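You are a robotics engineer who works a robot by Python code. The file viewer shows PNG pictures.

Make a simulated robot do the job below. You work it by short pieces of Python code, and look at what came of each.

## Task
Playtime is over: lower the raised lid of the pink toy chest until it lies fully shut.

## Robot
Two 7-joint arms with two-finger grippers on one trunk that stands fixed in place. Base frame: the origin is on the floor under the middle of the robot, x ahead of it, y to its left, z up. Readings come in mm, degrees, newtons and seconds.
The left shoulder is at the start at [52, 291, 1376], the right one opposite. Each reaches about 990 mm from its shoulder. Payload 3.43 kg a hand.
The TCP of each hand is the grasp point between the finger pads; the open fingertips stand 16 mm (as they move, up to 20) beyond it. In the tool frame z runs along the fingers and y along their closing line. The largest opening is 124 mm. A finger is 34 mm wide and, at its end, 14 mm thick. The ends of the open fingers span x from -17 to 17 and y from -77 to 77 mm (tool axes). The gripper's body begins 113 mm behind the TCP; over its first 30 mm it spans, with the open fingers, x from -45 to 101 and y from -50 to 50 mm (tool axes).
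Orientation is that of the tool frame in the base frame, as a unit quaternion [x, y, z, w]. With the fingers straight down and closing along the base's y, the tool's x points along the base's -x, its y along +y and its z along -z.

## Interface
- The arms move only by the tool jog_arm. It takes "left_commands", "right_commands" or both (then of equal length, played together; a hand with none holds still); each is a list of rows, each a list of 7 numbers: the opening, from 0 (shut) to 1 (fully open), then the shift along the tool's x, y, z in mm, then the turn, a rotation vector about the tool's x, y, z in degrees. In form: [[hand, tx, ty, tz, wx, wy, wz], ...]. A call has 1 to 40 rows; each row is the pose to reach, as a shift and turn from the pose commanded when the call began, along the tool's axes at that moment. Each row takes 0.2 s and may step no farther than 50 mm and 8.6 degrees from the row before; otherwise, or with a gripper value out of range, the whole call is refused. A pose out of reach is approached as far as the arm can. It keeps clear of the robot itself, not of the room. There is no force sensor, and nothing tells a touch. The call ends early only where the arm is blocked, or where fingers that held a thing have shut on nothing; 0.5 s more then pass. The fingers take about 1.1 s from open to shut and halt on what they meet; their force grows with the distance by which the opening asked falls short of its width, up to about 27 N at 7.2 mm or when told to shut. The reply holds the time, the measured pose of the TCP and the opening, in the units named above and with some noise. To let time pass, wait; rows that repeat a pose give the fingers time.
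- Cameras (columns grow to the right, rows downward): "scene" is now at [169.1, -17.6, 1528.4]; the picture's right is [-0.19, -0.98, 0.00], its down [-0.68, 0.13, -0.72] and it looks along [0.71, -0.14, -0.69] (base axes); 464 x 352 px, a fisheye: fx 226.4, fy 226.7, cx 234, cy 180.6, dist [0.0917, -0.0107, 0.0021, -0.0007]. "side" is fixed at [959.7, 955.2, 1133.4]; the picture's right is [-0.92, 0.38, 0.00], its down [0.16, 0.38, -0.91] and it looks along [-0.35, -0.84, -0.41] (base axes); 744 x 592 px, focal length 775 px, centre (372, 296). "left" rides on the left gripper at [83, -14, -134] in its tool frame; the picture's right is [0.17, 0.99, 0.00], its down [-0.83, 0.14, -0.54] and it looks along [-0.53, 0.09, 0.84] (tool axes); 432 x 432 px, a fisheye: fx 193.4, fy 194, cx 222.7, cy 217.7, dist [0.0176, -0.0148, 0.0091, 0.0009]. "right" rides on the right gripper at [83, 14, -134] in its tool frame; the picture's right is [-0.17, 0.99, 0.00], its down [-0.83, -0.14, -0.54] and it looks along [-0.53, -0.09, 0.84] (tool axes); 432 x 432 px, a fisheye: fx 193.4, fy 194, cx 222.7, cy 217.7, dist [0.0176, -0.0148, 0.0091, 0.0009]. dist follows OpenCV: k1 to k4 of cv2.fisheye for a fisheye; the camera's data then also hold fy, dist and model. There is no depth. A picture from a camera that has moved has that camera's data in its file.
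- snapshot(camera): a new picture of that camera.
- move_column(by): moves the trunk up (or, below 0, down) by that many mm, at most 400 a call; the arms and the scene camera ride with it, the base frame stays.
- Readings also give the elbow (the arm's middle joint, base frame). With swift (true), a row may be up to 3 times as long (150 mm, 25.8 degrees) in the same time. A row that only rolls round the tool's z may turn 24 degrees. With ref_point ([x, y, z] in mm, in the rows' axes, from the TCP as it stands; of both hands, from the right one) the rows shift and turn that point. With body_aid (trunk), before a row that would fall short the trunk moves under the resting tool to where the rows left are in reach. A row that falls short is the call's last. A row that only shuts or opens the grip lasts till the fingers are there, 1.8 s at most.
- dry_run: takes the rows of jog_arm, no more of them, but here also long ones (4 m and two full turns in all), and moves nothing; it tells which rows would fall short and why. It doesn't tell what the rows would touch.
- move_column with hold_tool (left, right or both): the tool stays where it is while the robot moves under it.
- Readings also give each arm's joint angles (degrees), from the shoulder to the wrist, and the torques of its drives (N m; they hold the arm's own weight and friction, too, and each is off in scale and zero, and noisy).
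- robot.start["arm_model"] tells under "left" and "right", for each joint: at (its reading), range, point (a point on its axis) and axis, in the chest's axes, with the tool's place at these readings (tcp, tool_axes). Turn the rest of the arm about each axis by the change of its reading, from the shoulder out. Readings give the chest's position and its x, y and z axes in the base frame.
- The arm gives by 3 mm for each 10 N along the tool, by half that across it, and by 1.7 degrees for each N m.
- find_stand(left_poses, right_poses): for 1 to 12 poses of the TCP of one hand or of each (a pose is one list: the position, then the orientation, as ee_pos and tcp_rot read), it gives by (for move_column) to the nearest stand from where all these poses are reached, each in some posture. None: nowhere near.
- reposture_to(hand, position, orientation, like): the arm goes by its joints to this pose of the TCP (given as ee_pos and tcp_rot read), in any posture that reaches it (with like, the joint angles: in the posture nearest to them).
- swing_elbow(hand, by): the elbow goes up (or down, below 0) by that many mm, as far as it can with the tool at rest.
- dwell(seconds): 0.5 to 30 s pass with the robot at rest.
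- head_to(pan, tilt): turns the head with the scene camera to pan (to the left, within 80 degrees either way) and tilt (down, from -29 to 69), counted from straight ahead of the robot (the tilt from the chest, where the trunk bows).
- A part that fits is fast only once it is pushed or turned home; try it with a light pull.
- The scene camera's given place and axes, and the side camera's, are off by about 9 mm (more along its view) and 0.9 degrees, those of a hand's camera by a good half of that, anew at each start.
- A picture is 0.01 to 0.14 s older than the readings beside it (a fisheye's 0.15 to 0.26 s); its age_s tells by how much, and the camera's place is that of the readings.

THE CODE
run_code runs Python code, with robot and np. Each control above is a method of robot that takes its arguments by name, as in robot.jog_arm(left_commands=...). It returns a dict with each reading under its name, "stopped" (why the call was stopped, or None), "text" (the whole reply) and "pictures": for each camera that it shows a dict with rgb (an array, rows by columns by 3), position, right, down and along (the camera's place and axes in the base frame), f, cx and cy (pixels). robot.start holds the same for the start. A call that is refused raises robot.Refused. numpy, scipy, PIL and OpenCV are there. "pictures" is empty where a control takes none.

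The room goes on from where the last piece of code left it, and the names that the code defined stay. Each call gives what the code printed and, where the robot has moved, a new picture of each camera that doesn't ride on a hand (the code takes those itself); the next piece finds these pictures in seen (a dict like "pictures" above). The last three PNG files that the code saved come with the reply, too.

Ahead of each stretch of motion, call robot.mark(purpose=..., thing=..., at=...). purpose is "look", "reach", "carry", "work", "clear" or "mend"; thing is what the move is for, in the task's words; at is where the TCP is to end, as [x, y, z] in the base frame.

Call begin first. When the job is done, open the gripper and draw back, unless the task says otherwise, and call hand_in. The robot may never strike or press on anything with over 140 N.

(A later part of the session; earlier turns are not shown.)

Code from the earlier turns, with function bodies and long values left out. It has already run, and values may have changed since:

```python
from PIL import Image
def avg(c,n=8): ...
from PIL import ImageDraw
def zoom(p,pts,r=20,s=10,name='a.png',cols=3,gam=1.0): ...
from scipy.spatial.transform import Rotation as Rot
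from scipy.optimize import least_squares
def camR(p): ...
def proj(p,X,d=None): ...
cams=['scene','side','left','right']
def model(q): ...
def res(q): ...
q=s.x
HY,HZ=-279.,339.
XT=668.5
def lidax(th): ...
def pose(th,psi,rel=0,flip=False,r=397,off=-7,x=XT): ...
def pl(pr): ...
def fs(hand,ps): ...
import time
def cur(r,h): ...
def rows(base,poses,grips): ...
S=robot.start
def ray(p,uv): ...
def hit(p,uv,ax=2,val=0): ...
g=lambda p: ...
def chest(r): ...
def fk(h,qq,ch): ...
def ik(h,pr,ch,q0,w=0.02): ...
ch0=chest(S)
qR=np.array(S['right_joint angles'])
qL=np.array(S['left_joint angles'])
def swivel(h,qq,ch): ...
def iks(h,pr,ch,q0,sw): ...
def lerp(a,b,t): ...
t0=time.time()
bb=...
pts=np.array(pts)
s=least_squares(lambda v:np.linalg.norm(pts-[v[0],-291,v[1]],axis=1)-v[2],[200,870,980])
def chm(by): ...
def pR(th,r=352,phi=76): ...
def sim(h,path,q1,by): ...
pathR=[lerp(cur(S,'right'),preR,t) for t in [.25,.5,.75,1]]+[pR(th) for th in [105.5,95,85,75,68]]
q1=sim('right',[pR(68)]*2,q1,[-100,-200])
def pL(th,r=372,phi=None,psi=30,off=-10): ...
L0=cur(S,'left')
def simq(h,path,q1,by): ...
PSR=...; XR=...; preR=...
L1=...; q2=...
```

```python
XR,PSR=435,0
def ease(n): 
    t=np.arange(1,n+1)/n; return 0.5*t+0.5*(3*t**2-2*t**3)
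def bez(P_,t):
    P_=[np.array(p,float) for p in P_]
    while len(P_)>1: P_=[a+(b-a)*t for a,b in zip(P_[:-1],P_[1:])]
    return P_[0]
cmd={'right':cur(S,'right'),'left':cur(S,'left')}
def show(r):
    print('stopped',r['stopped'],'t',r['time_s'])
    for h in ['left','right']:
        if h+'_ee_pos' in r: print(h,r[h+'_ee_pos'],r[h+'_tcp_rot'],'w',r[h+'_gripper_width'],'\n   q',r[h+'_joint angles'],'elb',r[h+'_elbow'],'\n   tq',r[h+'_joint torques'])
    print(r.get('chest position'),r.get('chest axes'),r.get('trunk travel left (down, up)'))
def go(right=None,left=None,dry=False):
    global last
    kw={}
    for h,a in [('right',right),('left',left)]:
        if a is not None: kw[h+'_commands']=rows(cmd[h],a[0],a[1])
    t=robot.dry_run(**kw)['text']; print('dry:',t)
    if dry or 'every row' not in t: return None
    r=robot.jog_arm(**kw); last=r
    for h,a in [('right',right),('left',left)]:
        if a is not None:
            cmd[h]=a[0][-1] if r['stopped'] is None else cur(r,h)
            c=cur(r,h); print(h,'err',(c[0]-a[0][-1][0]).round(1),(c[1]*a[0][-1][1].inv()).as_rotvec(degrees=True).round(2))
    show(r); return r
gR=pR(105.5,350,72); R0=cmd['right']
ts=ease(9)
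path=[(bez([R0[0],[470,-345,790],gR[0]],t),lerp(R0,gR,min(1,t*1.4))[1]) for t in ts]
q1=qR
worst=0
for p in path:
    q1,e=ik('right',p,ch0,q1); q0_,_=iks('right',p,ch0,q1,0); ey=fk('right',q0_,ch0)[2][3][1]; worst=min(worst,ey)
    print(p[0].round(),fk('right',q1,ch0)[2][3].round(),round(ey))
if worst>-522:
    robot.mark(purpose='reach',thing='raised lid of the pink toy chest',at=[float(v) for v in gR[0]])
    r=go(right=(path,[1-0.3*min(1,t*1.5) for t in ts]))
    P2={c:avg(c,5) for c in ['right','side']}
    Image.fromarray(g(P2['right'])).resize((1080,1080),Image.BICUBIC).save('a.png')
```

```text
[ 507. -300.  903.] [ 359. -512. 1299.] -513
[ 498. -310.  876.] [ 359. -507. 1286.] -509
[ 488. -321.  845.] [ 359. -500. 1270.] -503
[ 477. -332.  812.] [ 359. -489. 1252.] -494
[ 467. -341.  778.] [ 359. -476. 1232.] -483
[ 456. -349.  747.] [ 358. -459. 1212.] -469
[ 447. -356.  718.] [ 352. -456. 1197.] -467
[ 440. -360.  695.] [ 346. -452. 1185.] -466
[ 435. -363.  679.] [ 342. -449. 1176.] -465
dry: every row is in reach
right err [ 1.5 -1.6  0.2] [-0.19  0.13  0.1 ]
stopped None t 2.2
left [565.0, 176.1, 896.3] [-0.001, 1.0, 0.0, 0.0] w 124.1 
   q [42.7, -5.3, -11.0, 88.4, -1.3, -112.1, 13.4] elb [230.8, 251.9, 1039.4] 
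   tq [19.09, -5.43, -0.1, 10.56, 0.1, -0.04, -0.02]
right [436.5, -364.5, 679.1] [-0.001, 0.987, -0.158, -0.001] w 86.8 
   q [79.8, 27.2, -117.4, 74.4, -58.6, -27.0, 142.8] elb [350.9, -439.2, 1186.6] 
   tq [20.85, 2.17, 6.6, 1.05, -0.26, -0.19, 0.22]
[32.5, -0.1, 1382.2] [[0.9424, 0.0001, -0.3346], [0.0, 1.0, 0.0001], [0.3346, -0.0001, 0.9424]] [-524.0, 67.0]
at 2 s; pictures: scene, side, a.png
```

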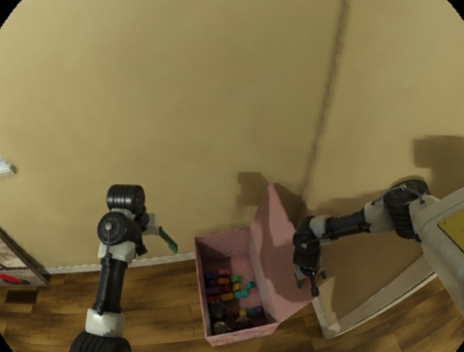

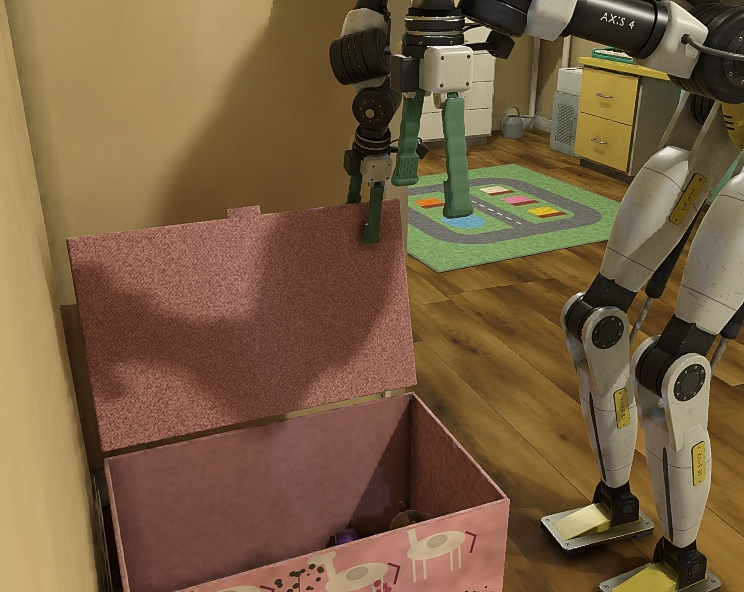

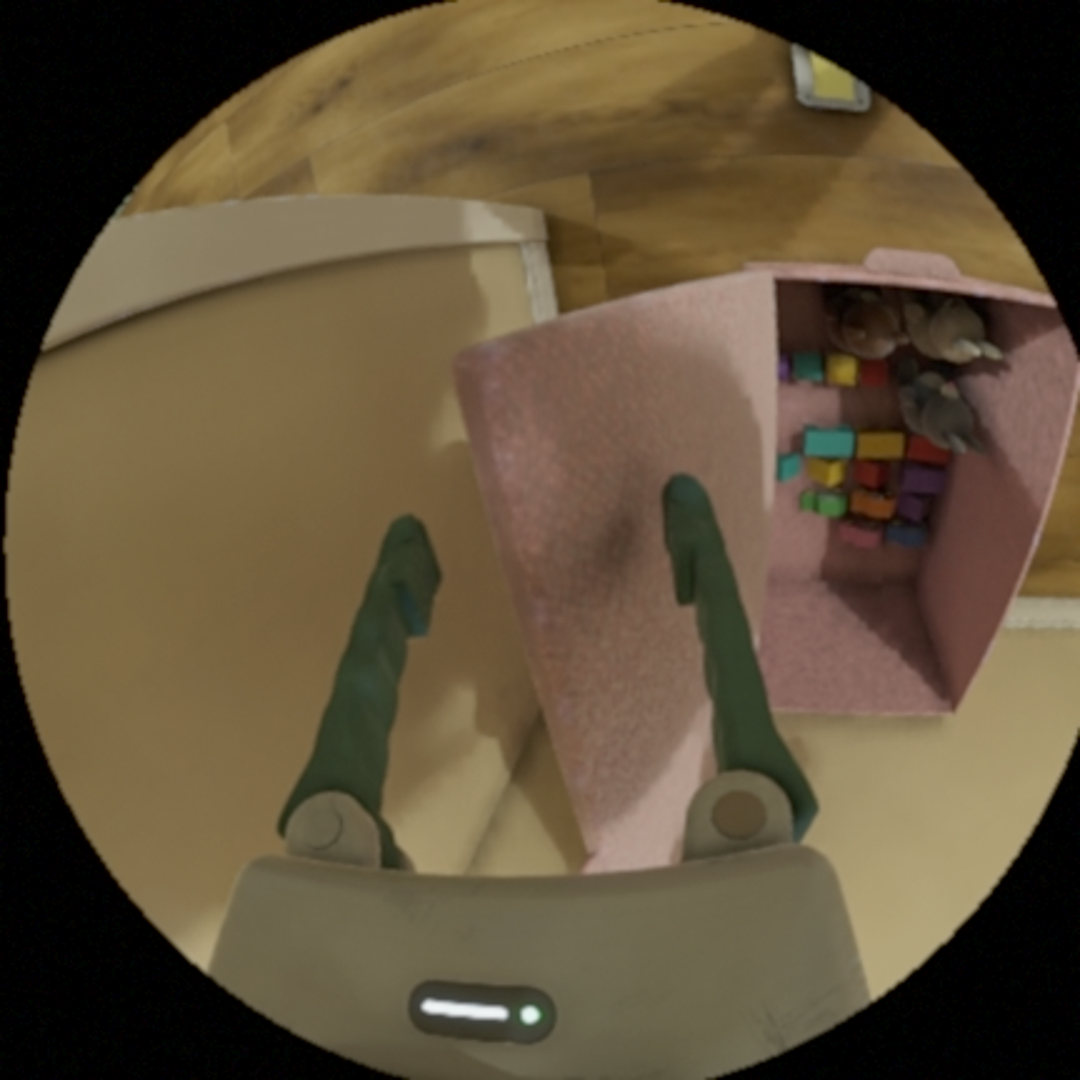

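```python
def dcam(c): i=cams.index(c); return q[13+6*i:19+6*i]
BOX=dict(x0=366.7,x1=970.,y0=-276.7,y1=93.5,H=324.)
def lidlines(th,r0=3,r1=376,rt=395.5,oi=-16.3,oo=-4.3):
    e,n=lidax(th); F=lambda x,r,o:np.array([x,HY,HZ])+r*e+o*n; L=[]
    for o in [oi,oo]:
        c=[F(BOX['x0'],r0,o),F(BOX['x1'],r0,o),F(BOX['x1'],r1,o),F(BOX['x0'],r1,o)]
        L+=[(c[i],c[(i+1)%4]) for i in range(4)]
    c=[F(XT-30.4,r1,oi),F(XT-30.4,rt,oi),F(XT+30.4,rt,oi),F(XT+30.4,r1,oi)]
    L+=[(c[i],c[i+1]) for i in range(3)]
    return L
def boxlines():
    B=BOX; c=[np.array([x,y,B['H']]) for x,y in [(B['x0'],B['y0']),(B['x1'],B['y0']),(B['x1'],B['y1']),(B['x0'],B['y1'])]]
    return [(c[i],c[(i+1)%4]) for i in range(4)]
def overlay(p,c,th,name,s=2.5,extra=(),crop=None):
    im=Image.fromarray(g(p)); im=im.resize((int(im.width*s),int(im.height*s)),Image.BICUBIC); d=ImageDraw.Draw(im)
    for L,col in [(lidlines(th),'cyan'),(boxlines(),'yellow'),(extra,'red')]:
        for a,b in L:
            uv=(proj(p,a+(b-a)*np.linspace(0,1,60)[:,None],dcam(c))+0.5)*s
            d.line([tuple(v) for v in uv],fill=col)
    if crop: im=im.crop([int(v*s) for v in crop])
    im.save(name)
def padlines(r,h):
    p,R=cur(r,h); w=r[h+'_gripper_width']/2
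    return [(p+R.apply([17,s*w,-15]),p+R.apply([17,s*w,18])) for s in [-1,1]]+[(p+R.apply([17,s*w,18]),p+R.apply([-17,s*w,18])) for s in [-1,1]]
overlay(P2['right'],'right',105.5,'a.png',extra=padlines(last,'right'))
overlay(P2['side'],'side',105.5,'b.png',s=6,extra=padlines(last,'right')+padlines(last,'left'),crop=(320,130,500,270))
zoom(P2['right'],[(190,141),(237,343),(304,108),(381,284)],name='c.png',cols=4,r=16,gam=0.7)
```

```text
at 2 s; pictures: a.png, b.png, c.png
```

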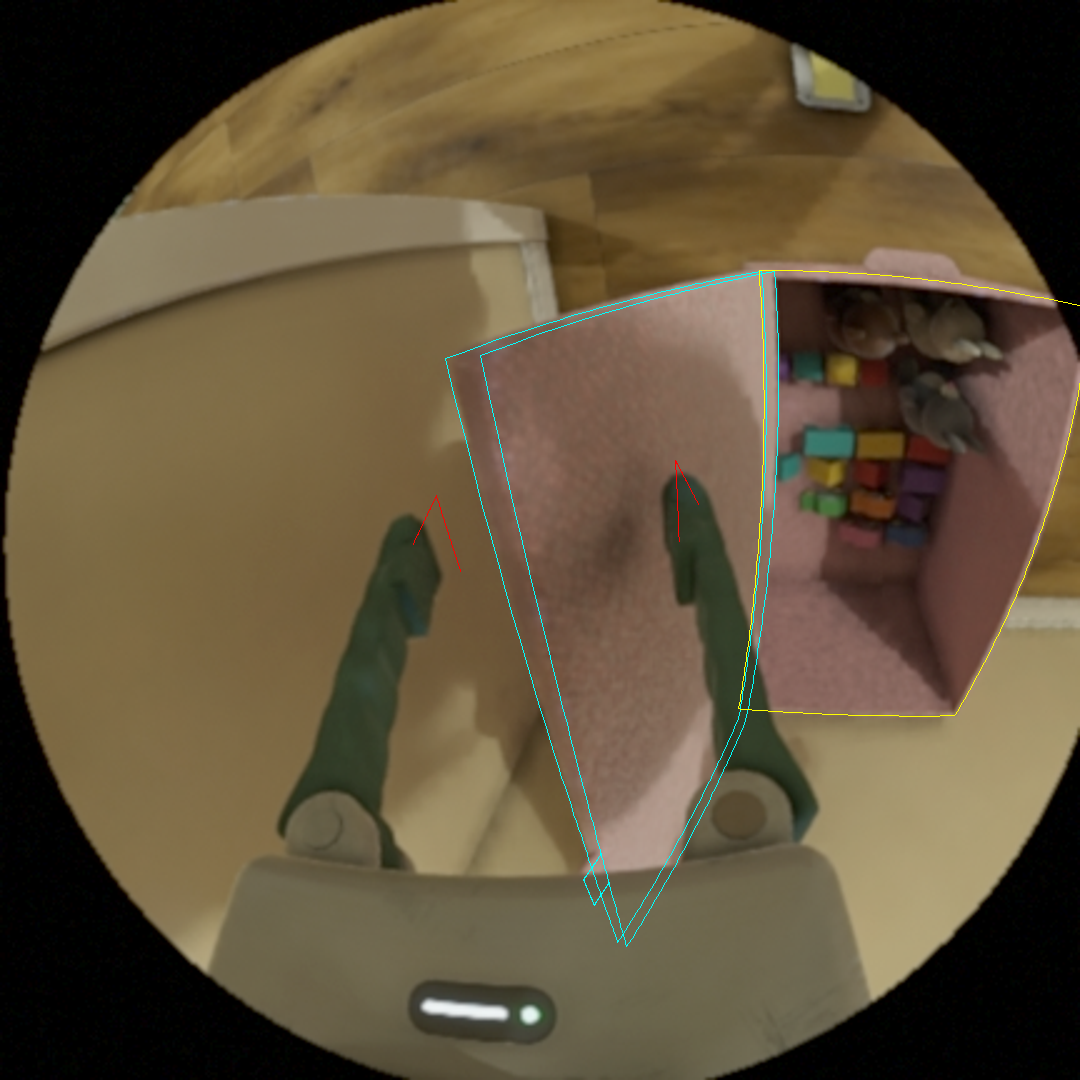

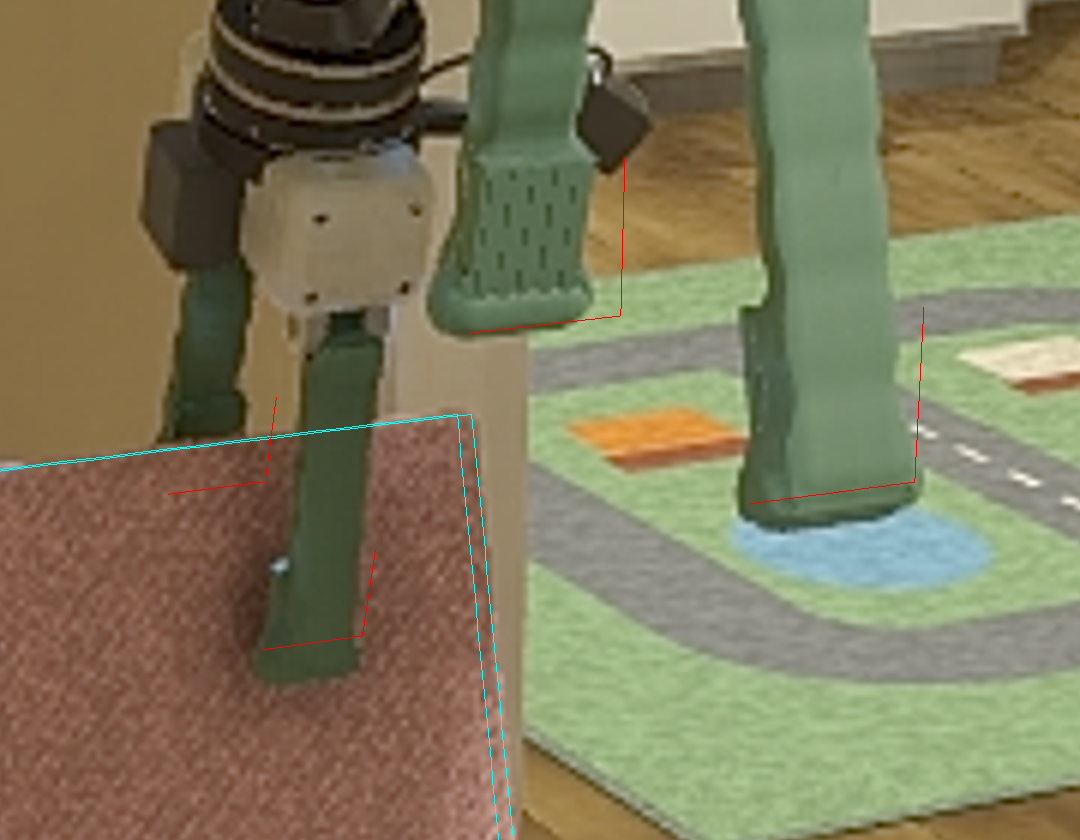

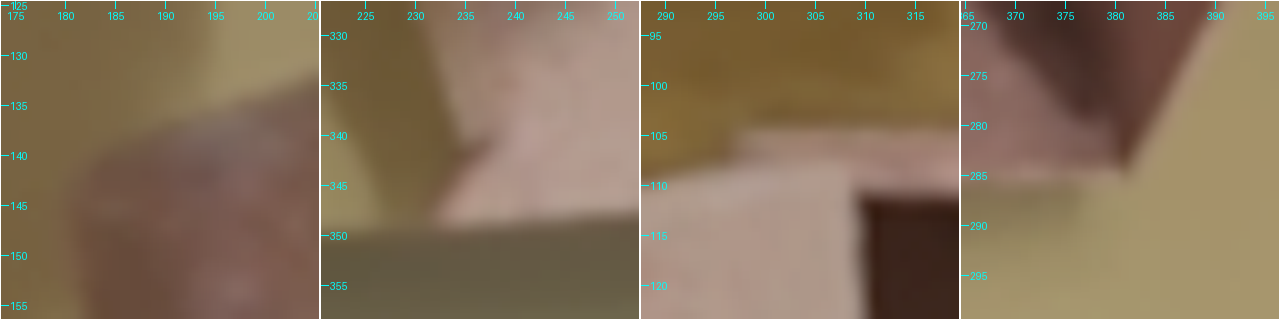

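```python
BY1=-170
n=16; ts=ease(n)
ths=105.5-35.5*ts; phis=72+(98-72)*ts
pathR=[pR(th,350,ph) for th,ph in zip(ths,phis)]
wR=[(34*np.tan(np.radians(abs(ph-th)))+12/np.cos(np.radians(ph-th))+7) for th,ph in zip(ths,phis)]
wR=[max(w,26) for w in wR]; wR[0]=62; wR[1]=46
print(np.round(wR))
gL=pL(70,372,45); e45=lidax(45)[0]
preL=(gL[0]+95*e45,gL[1]); hiL=(preL[0]-[0,0,BY1],preL[1]); print(gL[0],preL[0],hiL[0])
pathL=[lerp(cmd['left'],hiL,t) for t in ts]
q1=sim('right',pathR[3::4],np.array(last['right_joint angles']),0)
q1=sim('right',[pathR[-1]]*2,q1,[-100,BY1])
q2=sim('left',pathL[3::4],qL,0)
q2=sim('left',[preL,gL],q2,BY1)
go(right=(pathR,[w/124 for w in wR]),left=(pathL,[1-0.3*t for t in ts]),dry=True)
```

```text
[62. 46. 36. 33. 30. 27. 26. 26. 26. 26. 26. 29. 32. 34. 37. 39.]
[ 668.5        -142.37158047  685.1454535 ] [668.5        -75.19643626 752.32059771] [668.5        -75.19643626 922.32059771]
   0 [ 435. -320.  687.] [  80.   27. -115.   78.  -58.  -26.  144.] 0.0 elb [ 355. -441. 1189.] j5 [ 463. -270. 1001.] wr [ 435. -266.  926.]
   0 [ 435. -255.  688.] [  80.   26. -113.   80.  -54.  -23.  144.] 0.0 elb [ 357. -431. 1185.] j5 [ 461. -246. 1007.] wr [ 435. -234.  932.]
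   0 [ 435. -192.  678.] [  77.   23. -111.   78.  -48.  -20.  141.] 0.0 elb [ 355. -414. 1170.] j5 [ 457. -224.  997.] wr [ 435. -203.  923.]
   0 [ 435. -150.  664.] [  75.   21. -110.   74.  -44.  -17.  139.] 0.0 elb [ 351. -398. 1156.] j5 [ 453. -210.  981.] wr [ 435. -184.  907.]
   -100 [ 435. -150.  664.] [  87.   28. -106.   97.  -55.  -24.  152.] 0.0 elb [ 387. -444. 1102.] j5 [ 463. -209.  978.] wr [ 435. -184.  907.]
   -170 [ 435. -150.  664.] [  95.   31. -103.  109.  -64.  -24.  163.] 0.0 elb [ 413. -461. 1065.] j5 [ 466. -203.  978.] wr [ 435. -184.  907.]
   0 [586. 125. 902.] [  42.  -11.   -7.   89.    0. -105.   12.] 0.0 elb [ 223.  213. 1038.] j5 [ 487.  172. 1112.] wr [ 561.  163. 1142.]
   0 [617.  51. 909.] [ 40. -21.   0.  87.   0. -91.  10.] 0.0 elb [ 206.  153. 1049.] j5 [ 477.  139. 1105.] wr [ 553.  138. 1129.]
   0 [647. -24. 917.] [ 40. -22.   6.  81. -35. -72.  43.] 0.0 elb [ 209.  150. 1052.] j5 [ 485.  145. 1071.] wr [ 548.  104. 1100.]
   0 [668. -75. 922.] [ 40. -22.   2.  75. -32. -56.  45.] 0.0 elb [ 207.  148. 1052.] j5 [ 483.  119. 1050.] wr [ 546.   75. 1072.]
   -170 [668. -75. 752.] [ 41. -22.  -1.  84. -34. -58.  48.] 0.0 elb [210. 146. 864.] j5 [485. 120. 876.] wr [546.  75. 902.]
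   -170 [ 668. -142.  685.] [ 43. -22. -10.  68. -19. -44.  41.] 0.0 elb [221. 142. 870.] j5 [481.  54. 830.] wr [546.   8. 835.]
dry: left hand would fall short: row 8, 9, 10, 11, 12, 13, 14, 15, 16 (row 8: the arm would meet the robot's body; short by 21.0 mm and 4.0 degrees; another posture of the arm reaches the last pose; with body_aid the robot looks for a place from which the rows are in reach)
at 2 s; pictures: scene, side
```

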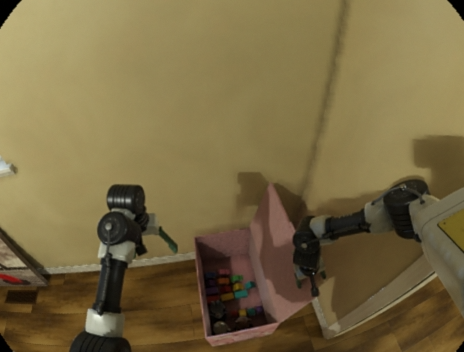

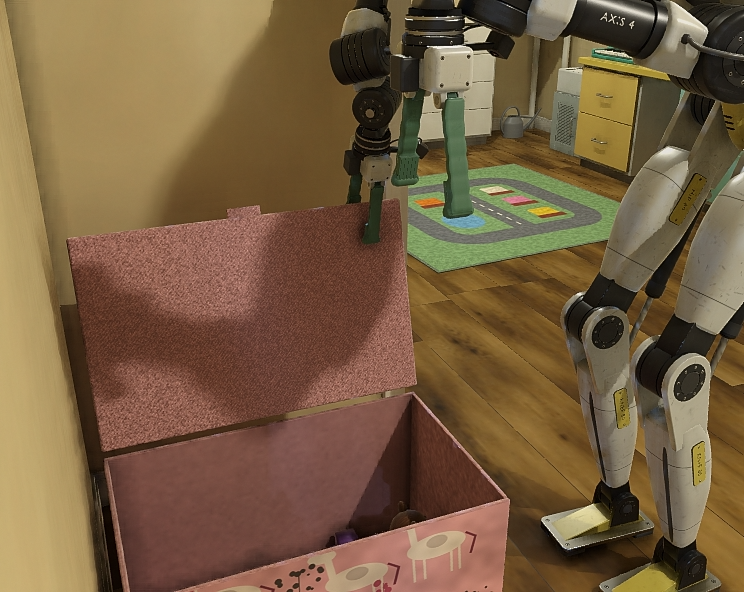

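```python
sh=np.array([-44,0,170.])
for th in [70,66]:
 for psi in [20,30]:
  for phi in [35,45]:
    gL=pL(th,372,phi,psi); preL=(gL[0]+95*lidax(phi)[0],gL[1]); hiL=(preL[0]+[0,0,170],preL[1])
    for k in [1,2]:
        pathL=[(lerp(cmd['left'],hiL,t**k)[0],lerp(cmd['left'],hiL,t)[1]) for t in ts]
        ext=pathL+[(preL[0]+sh,preL[1]),(gL[0]+sh,gL[1])]
        o=simq('left',ext,qL,0)
        print(th,psi,phi,k,'min j2',round(min(a[0][1] for a in o)),o[15][0].round(),o[-1][0].round(),robot.dry_run(left_commands=rows(cmd['left'],ext,0.7))['text'][:110])
```

```text
70 20 35 1 min j2 -22 [  56.  -22.    5.   71.   83. -114.  -67.] [  46.  -22.  -15.   83.   83. -112.  -52.] left hand would fall short: row 6, 8, 9, 10, 11, 12, 13, 14, 15, 16, 17, 18 (row 6: the arm would meet the rob
70 20 35 2 min j2 -22 [  56.  -22.    5.   71.   83. -114.  -67.] [  46.  -22.  -15.   83.   83. -112.  -52.] left hand would fall short: row 5, 8, 9, 10, 11, 12, 13, 14, 15, 16, 17, 18 (row 5: the arm would meet the rob
70 20 45 1 min j2 -22 [  54.  -22.  -11.   78.   83. -107.  -53.] [  45.  -22.  -26.   84.   83. -102.  -41.] left hand would fall short: row 6, 8, 9, 10, 11, 12, 13, 14, 15, 16, 17, 18 (row 6: the arm would meet the rob
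70 20 45 2 min j2 -22 [  54.  -22.  -11.   78.   83. -107.  -53.] [  45.  -22.  -26.   84.   83. -102.  -41.] left hand would fall short: row 6, 9, 10, 11, 12, 13, 14, 15, 16, 17, 18 (row 6: the arm would meet the robot'
70 30 35 1 min j2 -22 [  50.  -22.   -4.   84.   83. -110.  -56.] [ 41. -22. -28.  93.  83. -98. -34.] left hand would fall short: row 6, 7, 8, 9, 10, 11, 12, 13, 14, 15, 16, 17, 18 (row 6: the arm would meet the 
70 30 35 2 min j2 -22 [  50.  -22.   -4.   84.   83. -110.  -56.] [ 41. -22. -28.  93.  83. -98. -34.] left hand would fall short: row 5, 8, 9, 10, 11, 12, 13, 14, 15, 16, 17, 18 (row 5: the arm would meet the rob
70 30 45 1 min j2 -22 [ 40. -22.   2.  75. -32. -56.  45.] [ 35. -22. -10.  67. -19. -44.  41.] left hand would fall short: row 7, 8, 9, 10, 11, 12, 13, 14, 15, 16, 17, 18 (row 7: the arm would meet the rob
70 30 45 2 min j2 -22 [ 49. -22. -20.  88.  83. -99. -43.] [ 35. -22. -10.  67. -19. -44.  41.] left hand would fall short: row 6, 9, 10, 11, 12, 13, 14, 15, 16, 17, 18 (row 6: the arm would meet the robot'
66 20 35 1 min j2 -22 [ 101.  -22.  146.   54.   59.  -30. -131.] [  87.  -22.  146.   34.   50.  -25. -123.] left hand would fall short: row 6, 8, 9, 10, 11, 12, 13, 14, 15, 16, 17, 18 (row 6: the arm would meet the rob
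66 20 35 2 min j2 -22 [ 101.  -22.  146.   54.   59.  -30. -131.] [  87.  -22.  146.   34.   50.  -25. -123.] left hand would fall short: row 8, 9, 10, 11, 12, 13, 14, 15, 16, 17, 18 (row 8: the arm would meet the robot'
66 20 45 1 min j2 -22 [  54.  -22.   -6.   76.   83. -108.  -59.] [  45.  -22.  -21.   83.   83. -104.  -47.] left hand would fall short: row 6, 8, 9, 10, 11, 12, 13, 14, 15, 16, 17, 18 (row 6: the arm would meet the rob
66 20 45 2 min j2 -22 [  54.  -22.   -6.   76.   83. -108.  -59.] [  45.  -22.  -21.   83.   83. -104.  -47.] left hand would fall short: row 6, 9, 10, 11, 12, 13, 14, 15, 16, 17, 18 (row 6: the arm would meet the robot'
66 30 35 1 min j2 -22 [  53.  -22.    6.   79.   83. -112.  -66.] [  41.  -22.  -20.   91.   83. -102.  -43.] left hand would fall short: row 6, 7, 8, 9, 10, 11, 12, 13, 14, 15, 16, 17, 18 (row 6: the arm would meet the 
66 30 35 2 min j2 -22 [  53.  -22.    6.   79.   83. -112.  -66.] [  41.  -22.  -20.   91.   83. -102.  -43.] left hand would fall short: row 5, 8, 9, 10, 11, 12, 13, 14, 15, 16, 17, 18 (row 5: the arm would meet the rob
66 30 45 1 min j2 -22 [ 40. -22.   7.  75. -35. -57.  43.] [ 34. -22.  -6.  68. -22. -44.  39.] left hand would fall short: row 7, 8, 9, 10, 11, 12, 13, 14, 15, 16, 17, 18 (row 7: the arm would meet the rob
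66 30 45 2 min j2 -22 [  49.  -22.  -14.   86.   83. -100.  -50.] [ 34. -22.  -5.  68. -22. -45.  38.] left hand would fall short: row 6, 9, 10, 11, 12, 13, 14, 15, 16, 17, 18 (row 6: the arm would meet the robot'
at 2 s; pictures: scene, side
```

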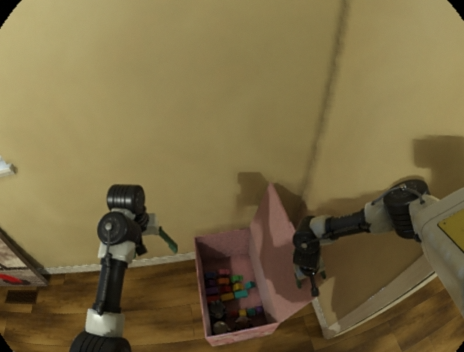

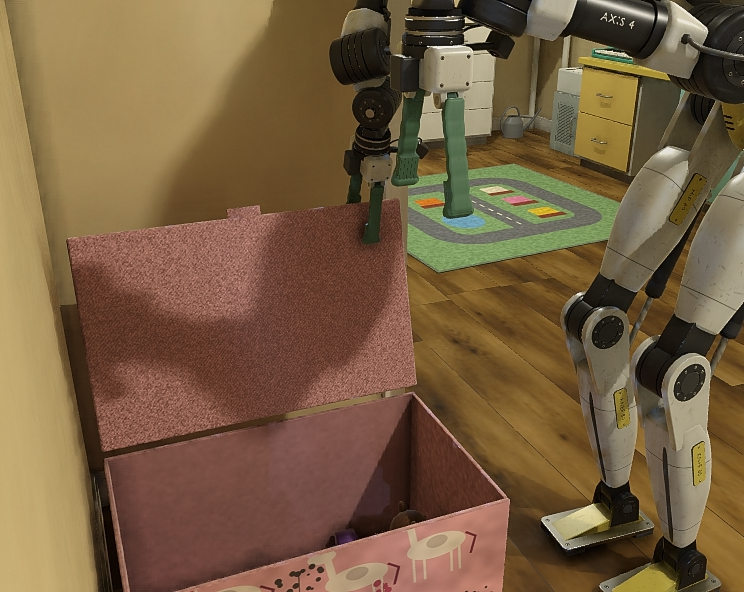

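```python
def ori(phi,psi): return pose(phi,psi)[1]
def sst(t): t=np.clip(t,0,1); return 3*t**2-2*t**3
gL=pL(70,372,45,30); preL=(gL[0]+95*lidax(45)[0],gL[1]); hiL=(preL[0]+[0,0,170],preL[1])
for pk in [40,50]:
    pathL=[]
    for t in np.arange(1,17)/16:
        a=sst(t/0.5); b=sst((t-0.3)/0.7)
        R=ori(90-45*b,pk*a-(pk-30)*b)
        w=np.array([565,176,1141.])*(1-b)+b*(hiL[0]-245*hiL[1].apply([0,0,1]))
        pathL.append((w+245*R.apply([0,0,1]),R))
    ext=pathL+[(preL[0]+sh,preL[1]),(gL[0]+sh,gL[1])]
    o=simq('left',ext,qL,0)
    print(pk,'min j2',round(min(a[0][1] for a in o)),o[15][0].round(),o[-1][0].round(),robot.dry_run(left_commands=rows(cmd['left'],ext,0.7))['text'][:200])
for sw in [-70,-60,-45]:
    qt,e=iks('left',hiL,ch0,[45,-5,-25,80,-30,-50,60],sw); print('sw',sw,qt.round(),e)
    for s_ in np.linspace(0,1,5):
        p,R,pts=fk('left',qL+(qt-qL)*s_,ch0); print('     ',p.round(),R.apply([0,0,1]).round(2),'elb',pts[3].round())
    q2=sim('left',[preL,gL,pL(55,372,42),pL(42,372,38)],qt,BY1)
    q2=sim('left',[pL(42,372,38)]*3,q2,[-300,-400,-480])
    q2=sim('left',[pL(t,400) for t in [30,15,0]]+[pL(0,470)],q2,-480)
```

```text
40 min j2 -22 [ 40. -22.   2.  75. -32. -56.  45.] [ 35. -22. -10.  67. -19. -44.  41.] left hand would fall short: row 18 (row 18: the arm would meet the robot's body; short by 19.0 mm and 0.0 degrees; another posture of the arm reaches the last pose; with body_aid the robot looks for a
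50 min j2 -22 [ 40. -22.   2.  75. -32. -56.  45.] [ 35. -22. -10.  67. -19. -44.  41.] left hand would fall short: row 18 (row 18: the arm would meet the robot's body; short by 32.0 mm and 0.0 degrees; another posture of the arm reaches the last pose; with body_aid the robot looks for a
sw -70 [ 45.  -7. -19.  74. -38. -45.  74.] 7.775851935313034e-12
      [564. 176. 895.] [-0.  0. -1.] elb [ 231.  249. 1036.]
      [623. 138. 886.] [ 0.24 -0.04 -0.97] elb [ 234.  246. 1038.]
      [665.  78. 889.] [ 0.42 -0.18 -0.89] elb [ 237.  243. 1040.]
      [682.   3. 902.] [ 0.51 -0.38 -0.77] elb [ 241.  239. 1043.]
      [668. -75. 922.] [ 0.5  -0.61 -0.61] elb [ 244.  236. 1045.]
   -170 [668. -75. 752.] [ 46.  -7. -19.  84. -38. -49.  75.] 0.0 elb [248. 237. 852.] j5 [506. 143. 887.] wr [546.  75. 902.]
   -170 [ 668. -142.  685.] [ 48. -10. -28.  67. -22. -38.  66.] 0.0 elb [257. 207. 863.] j5 [497.  71. 835.] wr [546.   8. 835.]
   -170 [668. -57. 638.] [ 46.  -3. -22.  66. -31. -28.  67.] 0.0 elb [245. 260. 848.] j5 [498. 163. 790.] wr [546. 100. 780.]
   -170 [668.   4. 580.] [ 47.   2. -19.  54. -36. -13.  64.] 0.0 elb [255. 291. 851.] j5 [500. 232. 737.] wr [546. 171. 711.]
   -300 [668.   4. 580.] [ 45.   4. -15.  88. -46. -33.  82.] 0.0 elb [239. 311. 702.] j5 [507. 241. 710.] wr [546. 171. 711.]
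   -400 [668.   4. 580.] [ 52.   5. -14. 105. -61. -44. 103.] 0.0 elb [278. 319. 605.] j5 [527. 249. 703.] wr [546. 171. 711.]
   -480 [668.   4. 580.] [ 63.   8. -16. 116. -76. -47. 128.] 0.0 elb [346. 334. 546.] j5 [549. 251. 715.] wr [546. 171. 711.]
   -480 [668.  72. 530.] [ 52.  12.  -4. 112. -69. -30. 112.] 0.0 elb [274. 367. 524.] j5 [524. 333. 638.] wr [546. 256. 636.]
   -480 [668. 110. 433.] [ 45.  11.   2.  89. -63.  -5.  91.] 0.0 elb [230. 367. 514.] j5 [506. 383. 499.] wr [546. 315. 488.]
   -480 [668. 121. 329.] [ 56.  15. -14.  46. -60.  33.  73.] 0.0 elb [302. 383. 536.] j5 [523. 398. 371.] wr [546. 333. 329.]
   -480 [668. 191. 329.] [ 60.  22. -19.  39. -63.  42.  72.] 0.0 elb [321. 422. 557.] j5 [531. 463. 380.] wr [546. 403. 329.]
sw -60 [ 48.  -2. -27.  74. -37. -41.  83.] 3.44296702696089e-13
      [564. 176. 895.] [-0.  0. -1.] elb [ 231.  249. 1036.]
      [631. 139. 891.] [ 0.27 -0.02 -0.96] elb [ 238.  253. 1039.]
      [677.  78. 898.] [ 0.47 -0.16 -0.87] elb [ 246.  257. 1043.]
      [690.   2. 910.] [ 0.55 -0.37 -0.75] elb [ 253.  261. 1047.]
      [669. -75. 922.] [ 0.5  -0.61 -0.61] elb [ 260.  265. 1051.]
   -170 [668. -75. 752.] [ 49.  -1. -27.  84. -38. -45.  84.] 0.0 elb [267. 269. 858.] j5 [512. 147. 894.] wr [546.  75. 902.]
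   -170 [ 668. -142.  685.] [ 51.  -6. -36.  67. -22. -36.  74.] 0.0 elb [275. 230. 866.] j5 [502.  75. 839.] wr [546.   8. 835.]
   -170 [668. -57. 638.] [ 48.   1. -31.  67. -29. -25.  75.] 0.0 elb [259. 284. 853.] j5 [502. 166. 795.] wr [546. 100. 780.]
   -170 [668.   4. 580.] [ 49.   5. -28.  54. -32.  -9.  72.] 0.0 elb [263. 311. 856.] j5 [503. 231. 742.] wr [546. 171. 711.]
   -300 [668.   4. 580.] [ 48.  10. -24.  88. -41. -30.  88.] 0.0 elb [253. 345. 710.] j5 [510. 243. 717.] wr [546. 171. 711.]
   -400 [668.   4. 580.] [ 54.  12. -22. 106. -55. -40. 107.] 0.0 elb [292. 357. 615.] j5 [528. 250. 709.] wr [546. 171. 711.]
   -480 [668.   4. 580.] [ 66.  13. -22. 116. -70. -44. 130.] 0.0 elb [357. 368. 558.] j5 [548. 251. 719.] wr [546. 171. 711.]
   -480 [668.  72. 530.] [ 53.  19. -11. 112. -61. -27. 115.] 0.0 elb [279. 407. 536.] j5 [523. 333. 642.] wr [546. 256. 636.]
   -480 [668. 110. 433.] [ 45.  17.  -6.  91. -55.  -0.  95.] 0.0 elb [230. 403. 524.] j5 [506. 382. 506.] wr [546. 315. 488.]
   -480 [668. 121. 329.] [ 56.  18. -21.  50. -52.  37.  80.] 0.0 elb [296. 396. 538.] j5 [521. 393. 377.] wr [546. 333. 329.]
   -480 [668. 191. 329.] [ 59.  24. -25.  44. -55.  45.  80.] 0.0 elb [311. 433. 557.] j5 [526. 457. 385.] wr [546. 403. 329.]
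sw -45 [ 54.   5. -40.  74. -35. -35.  96.] 2.618864712915551e-13
      [564. 176. 895.] [-0.  0. -1.] elb [ 231.  249. 1036.]
      [644. 138. 902.] [ 0.32  0.   -0.95] elb [ 246.  262. 1043.]
      [694.  73. 916.] [ 0.54 -0.14 -0.83] elb [ 261.  276. 1051.]
      [703.  -5. 925.] [ 0.6  -0.37 -0.71] elb [ 275.  289. 1060.]
      [669. -75. 922.] [ 0.5  -0.61 -0.61] elb [ 287.  303. 1070.]
   -170 [668. -75. 752.] [ 55.   6. -39.  84. -35. -40.  96.] 0.0 elb [298. 313. 875.] j5 [520. 151. 906.] wr [546.  75. 902.]
   -170 [ 668. -142.  685.] [ 57.  -1. -47.  68. -21. -32.  87.] 0.0 elb [303. 259. 879.] j5 [510.  79. 846.] wr [546.   8. 835.]
   -170 [668. -57. 638.] [ 53.   7. -44.  67. -25. -21.  87.] 0.0 elb [283. 316. 866.] j5 [507. 167. 802.] wr [546. 100. 780.]
   -170 [668.   4. 580.] [ 52.  10. -42.  56. -26.  -4.  84.] 0.0 elb [279. 337. 866.] j5 [505. 229. 749.] wr [546. 171. 711.]
   -300 [668.   4. 580.] [ 53.  18. -37.  89. -34. -25.  98.] 0.0 elb [279. 391. 730.] j5 [513. 243. 725.] wr [546. 171. 711.]
   -400 [668.   4. 580.] [ 60.  20. -34. 106. -46. -36. 114.] 0.0 elb [317. 409. 641.] j5 [530. 250. 718.] wr [546. 171. 711.]
   -480 [668.   4. 580.] [ 71.  22. -33. 117. -60. -41. 134.] 0.0 elb [376. 417. 585.] j5 [547. 250. 725.] wr [546. 171. 711.]
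   -480 [668.  72. 530.] [ 57.  29. -24. 113. -49. -23. 119.] 0.0 elb [294. 465. 566.] j5 [522. 332. 648.] wr [546. 256. 636.]
   -480 [668. 110. 433.] [ 47.  27. -21.  93. -41.   6. 103.] 0.0 elb [241. 457. 547.] j5 [504. 379. 513.] wr [546. 315. 488.]
   -480 [668. 121. 329.] [ 56.  22. -32.  55. -38.  42.  92.] 0.0 elb [292. 418. 544.] j5 [514. 384. 382.] wr [546. 333. 329.]
   -480 [668. 191. 329.] [ 58.  27. -34.  50. -41.  49.  92.] 0.0 elb [300. 451. 561.] j5 [518. 447. 390.] wr [546. 403. 329.]
at 2 s; pictures: scene, side
```

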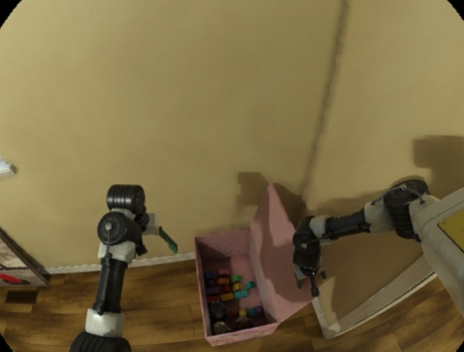

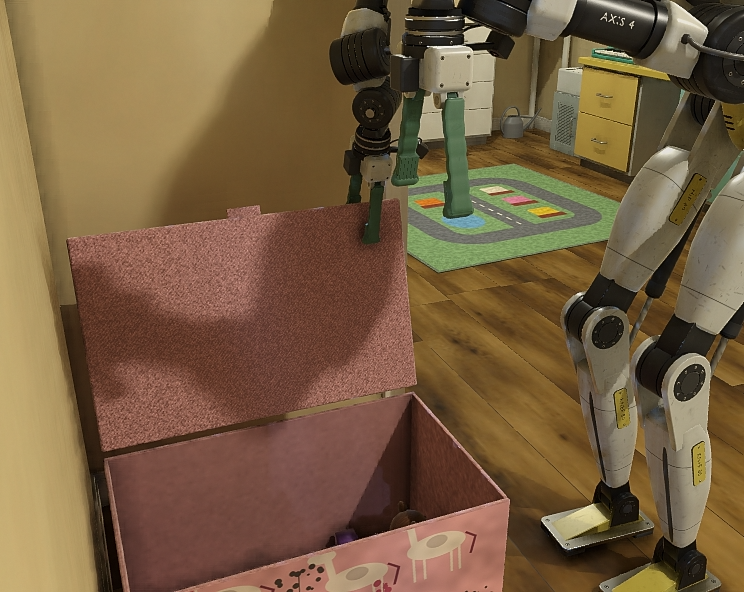

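```python
robot.mark(purpose='work',thing='raised lid of the pink toy chest',at=[float(v) for v in pathR[-1][0]])
r=go(right=(pathR,[w/124 for w in wR]))
P3={c:avg(c,5) for c in ['right','side','left','scene']}
overlay(P3['right'],'right',70,'a.png')
overlay(P3['side'],'side',70,'b.png',s=2.2,crop=(20,130,540,592))
```

```text
dry: every row is in reach
right err [ 0.1 -1.   0.8] [-0.32  0.11  0.01]
stopped None t 5.8
left [565.1, 176.3, 896.2] [-0.001, 1.0, 0.0, 0.0] w 124.1 
   q [42.7, -5.3, -11.0, 88.4, -1.3, -112.1, 13.4] elb [232.4, 248.7, 1033.9] 
   tq [19.26, -6.23, 0.03, 10.41, 0.03, 0.0, -0.01]
right [435.1, -150.9, 665.3] [0.0, 0.998, 0.067, -0.001] w 38.5 
   q [75.0, 20.6, -109.7, 74.1, -43.8, -17.4, 138.9] elb [352.7, -396.7, 1154.8] 
   tq [19.77, -0.2, 9.01, 2.69, 0.25, 0.06, 0.35]
[32.6, 0.2, 1381.9] [[0.9422, -0.0001, -0.3352], [0.0, 1.0, -0.0001], [0.3352, 0.0001, 0.9422]] [-524.0, 67.0]
at 6 s; pictures: scene, side, a.png, b.png
```

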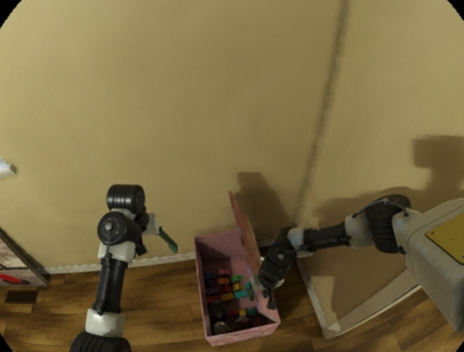

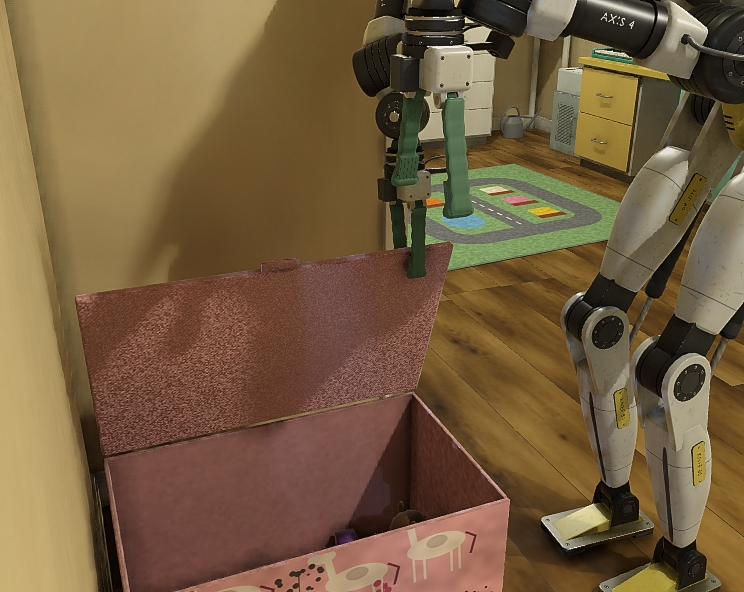

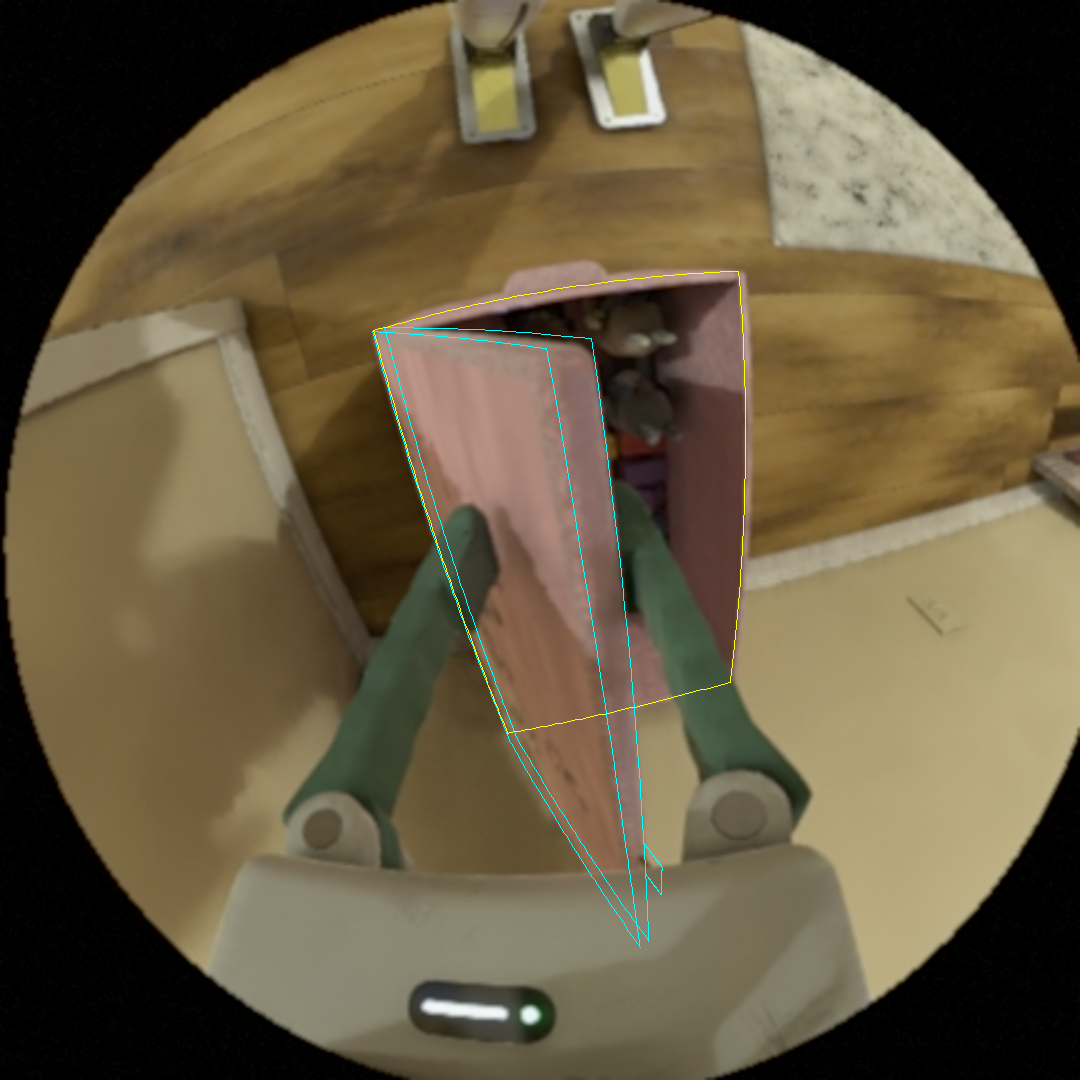

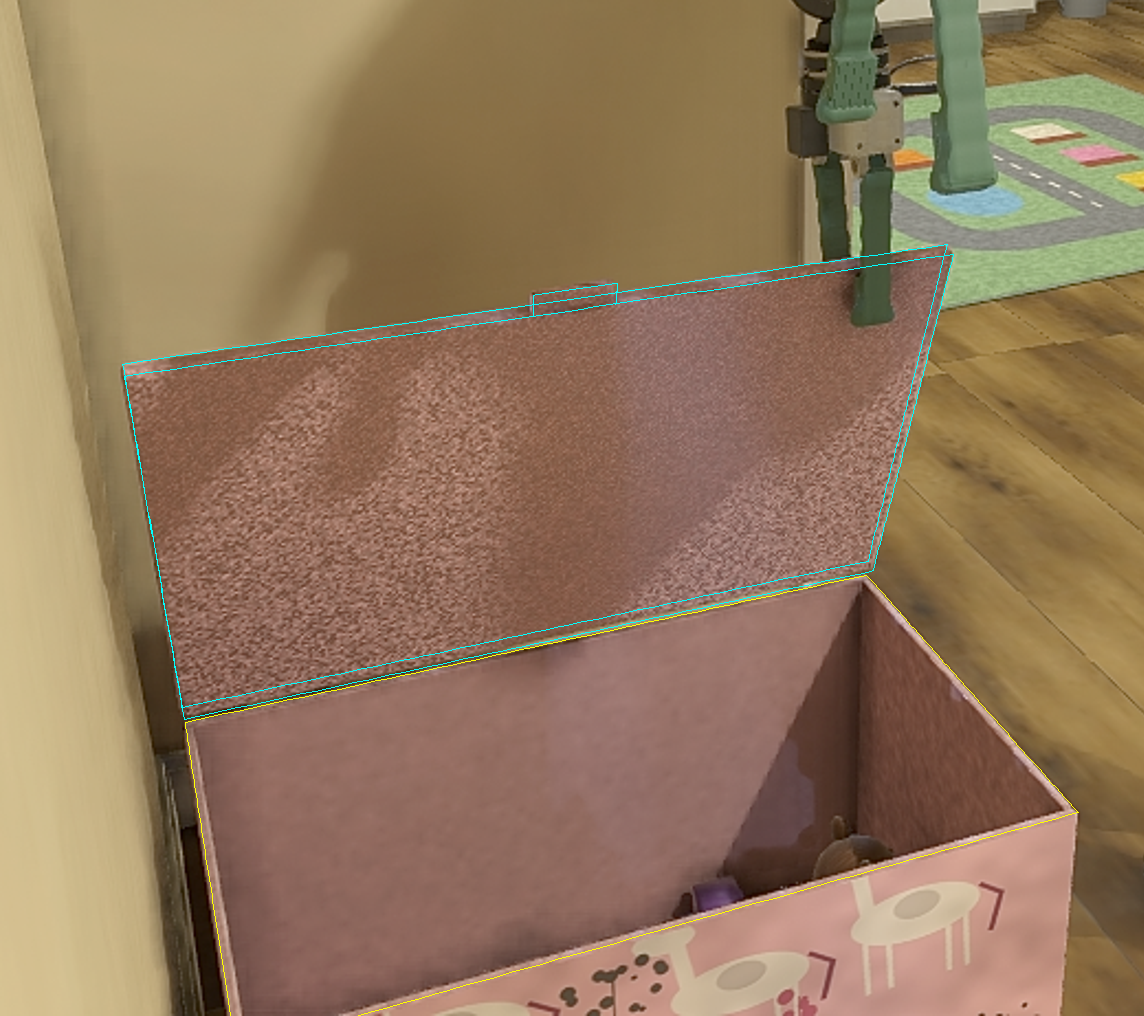

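```python
qt,e=iks('left',hiL,ch0,[45,-5,-25,80,-30,-50,60],-50)
robot.mark(purpose='reach',thing='tab of the toy chest lid',at=[float(v) for v in preL[0]])
r=robot.reposture_to(hand='left',position=[float(v) for v in hiL[0]],orientation=[float(v) for v in hiL[1].as_quat()],like=[float(v) for v in qt]); show(r); last=r
if r['stopped'] is None and np.linalg.norm(cur(r,'left')[0]-hiL[0])<8:
    r=robot.move_column(by=-170,hold_tool='right'); show(r); last=r
    print(r['text'][:300])
P4={c:avg(c,5) for c in ['right','side','left']}
overlay(P4['right'],'right',70,'a.png')
overlay(P4['left'],'left',70,'b.png',extra=padlines(last,'left'))
```

```text
stopped None t 8.6
left [669.2, -75.2, 922.2] [-0.101, 0.893, -0.369, 0.238] w 124.1 
   q [50.7, 1.8, -33.4, 74.2, -36.6, -38.0, 89.6] elb [272.6, 285.2, 1059.9] 
   tq [21.35, -6.91, 3.49, 11.05, 0.83, 0.85, 0.15]
right [435.4, -151.3, 665.6] [0.0, 0.998, 0.069, 0.0] w 38.5 
   q [75.0, 20.7, -109.7, 74.1, -43.7, -17.4, 138.8] elb [350.0, -396.1, 1156.7] 
   tq [19.38, 0.13, 8.63, 1.31, 0.38, 0.23, 0.39]
[32.5, -0.0, 1382.2] [[0.9424, 0.0, -0.3346], [0.0, 1.0, 0.0], [0.3346, 0.0, 0.9424]] [-524.0, 67.0]
stopped None t 11.7
left [668.4, -76.0, 753.2] [-0.099, 0.893, -0.37, 0.238] w 124.1 
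   q [51.8, -8.5, -16.2, 83.8, -39.2, -50.7, 72.2] elb [242.9, 227.2, 849.2] 
   tq [17.53, -9.59, 0.01, 12.34, 0.38, 0.76, 0.01]
right [435.4, -150.6, 664.8] [0.0, 0.998, 0.069, 0.0] w 38.5 
   q [100.3, 31.1, -101.0, 109.3, -66.0, -23.9, 163.0] elb [408.1, -462.7, 1061.0] 
   tq [20.09, -0.05, 9.63, 2.07, 0.3, 0.05, 0.34]
[75.5, -0.2, 1210.1] [[0.8369, 0.0, -0.5474], [0.0, 1.0, 0.0], [0.5474, 0.0, 0.8369]] [-354.0, 237.0]
time_s: 11.7
left_ee_pos: [668.4, -76.0, 753.2]
left_tcp_rot: [-0.099, 0.893, -0.37, 0.238]
left_gripper_width: 124.1
left_joint angles: [51.8, -8.5, -16.2, 83.8, -39.2, -50.7, 72.2]
left_joint torques: [17.53, -9.59, 0.01, 12.34, 0.38, 0.76, 0.01]
left_elbow: [242.9, 227.2, 849.2]
right_ee_pos: [43
at 12 s; pictures: scene, side, a.png, b.png
```

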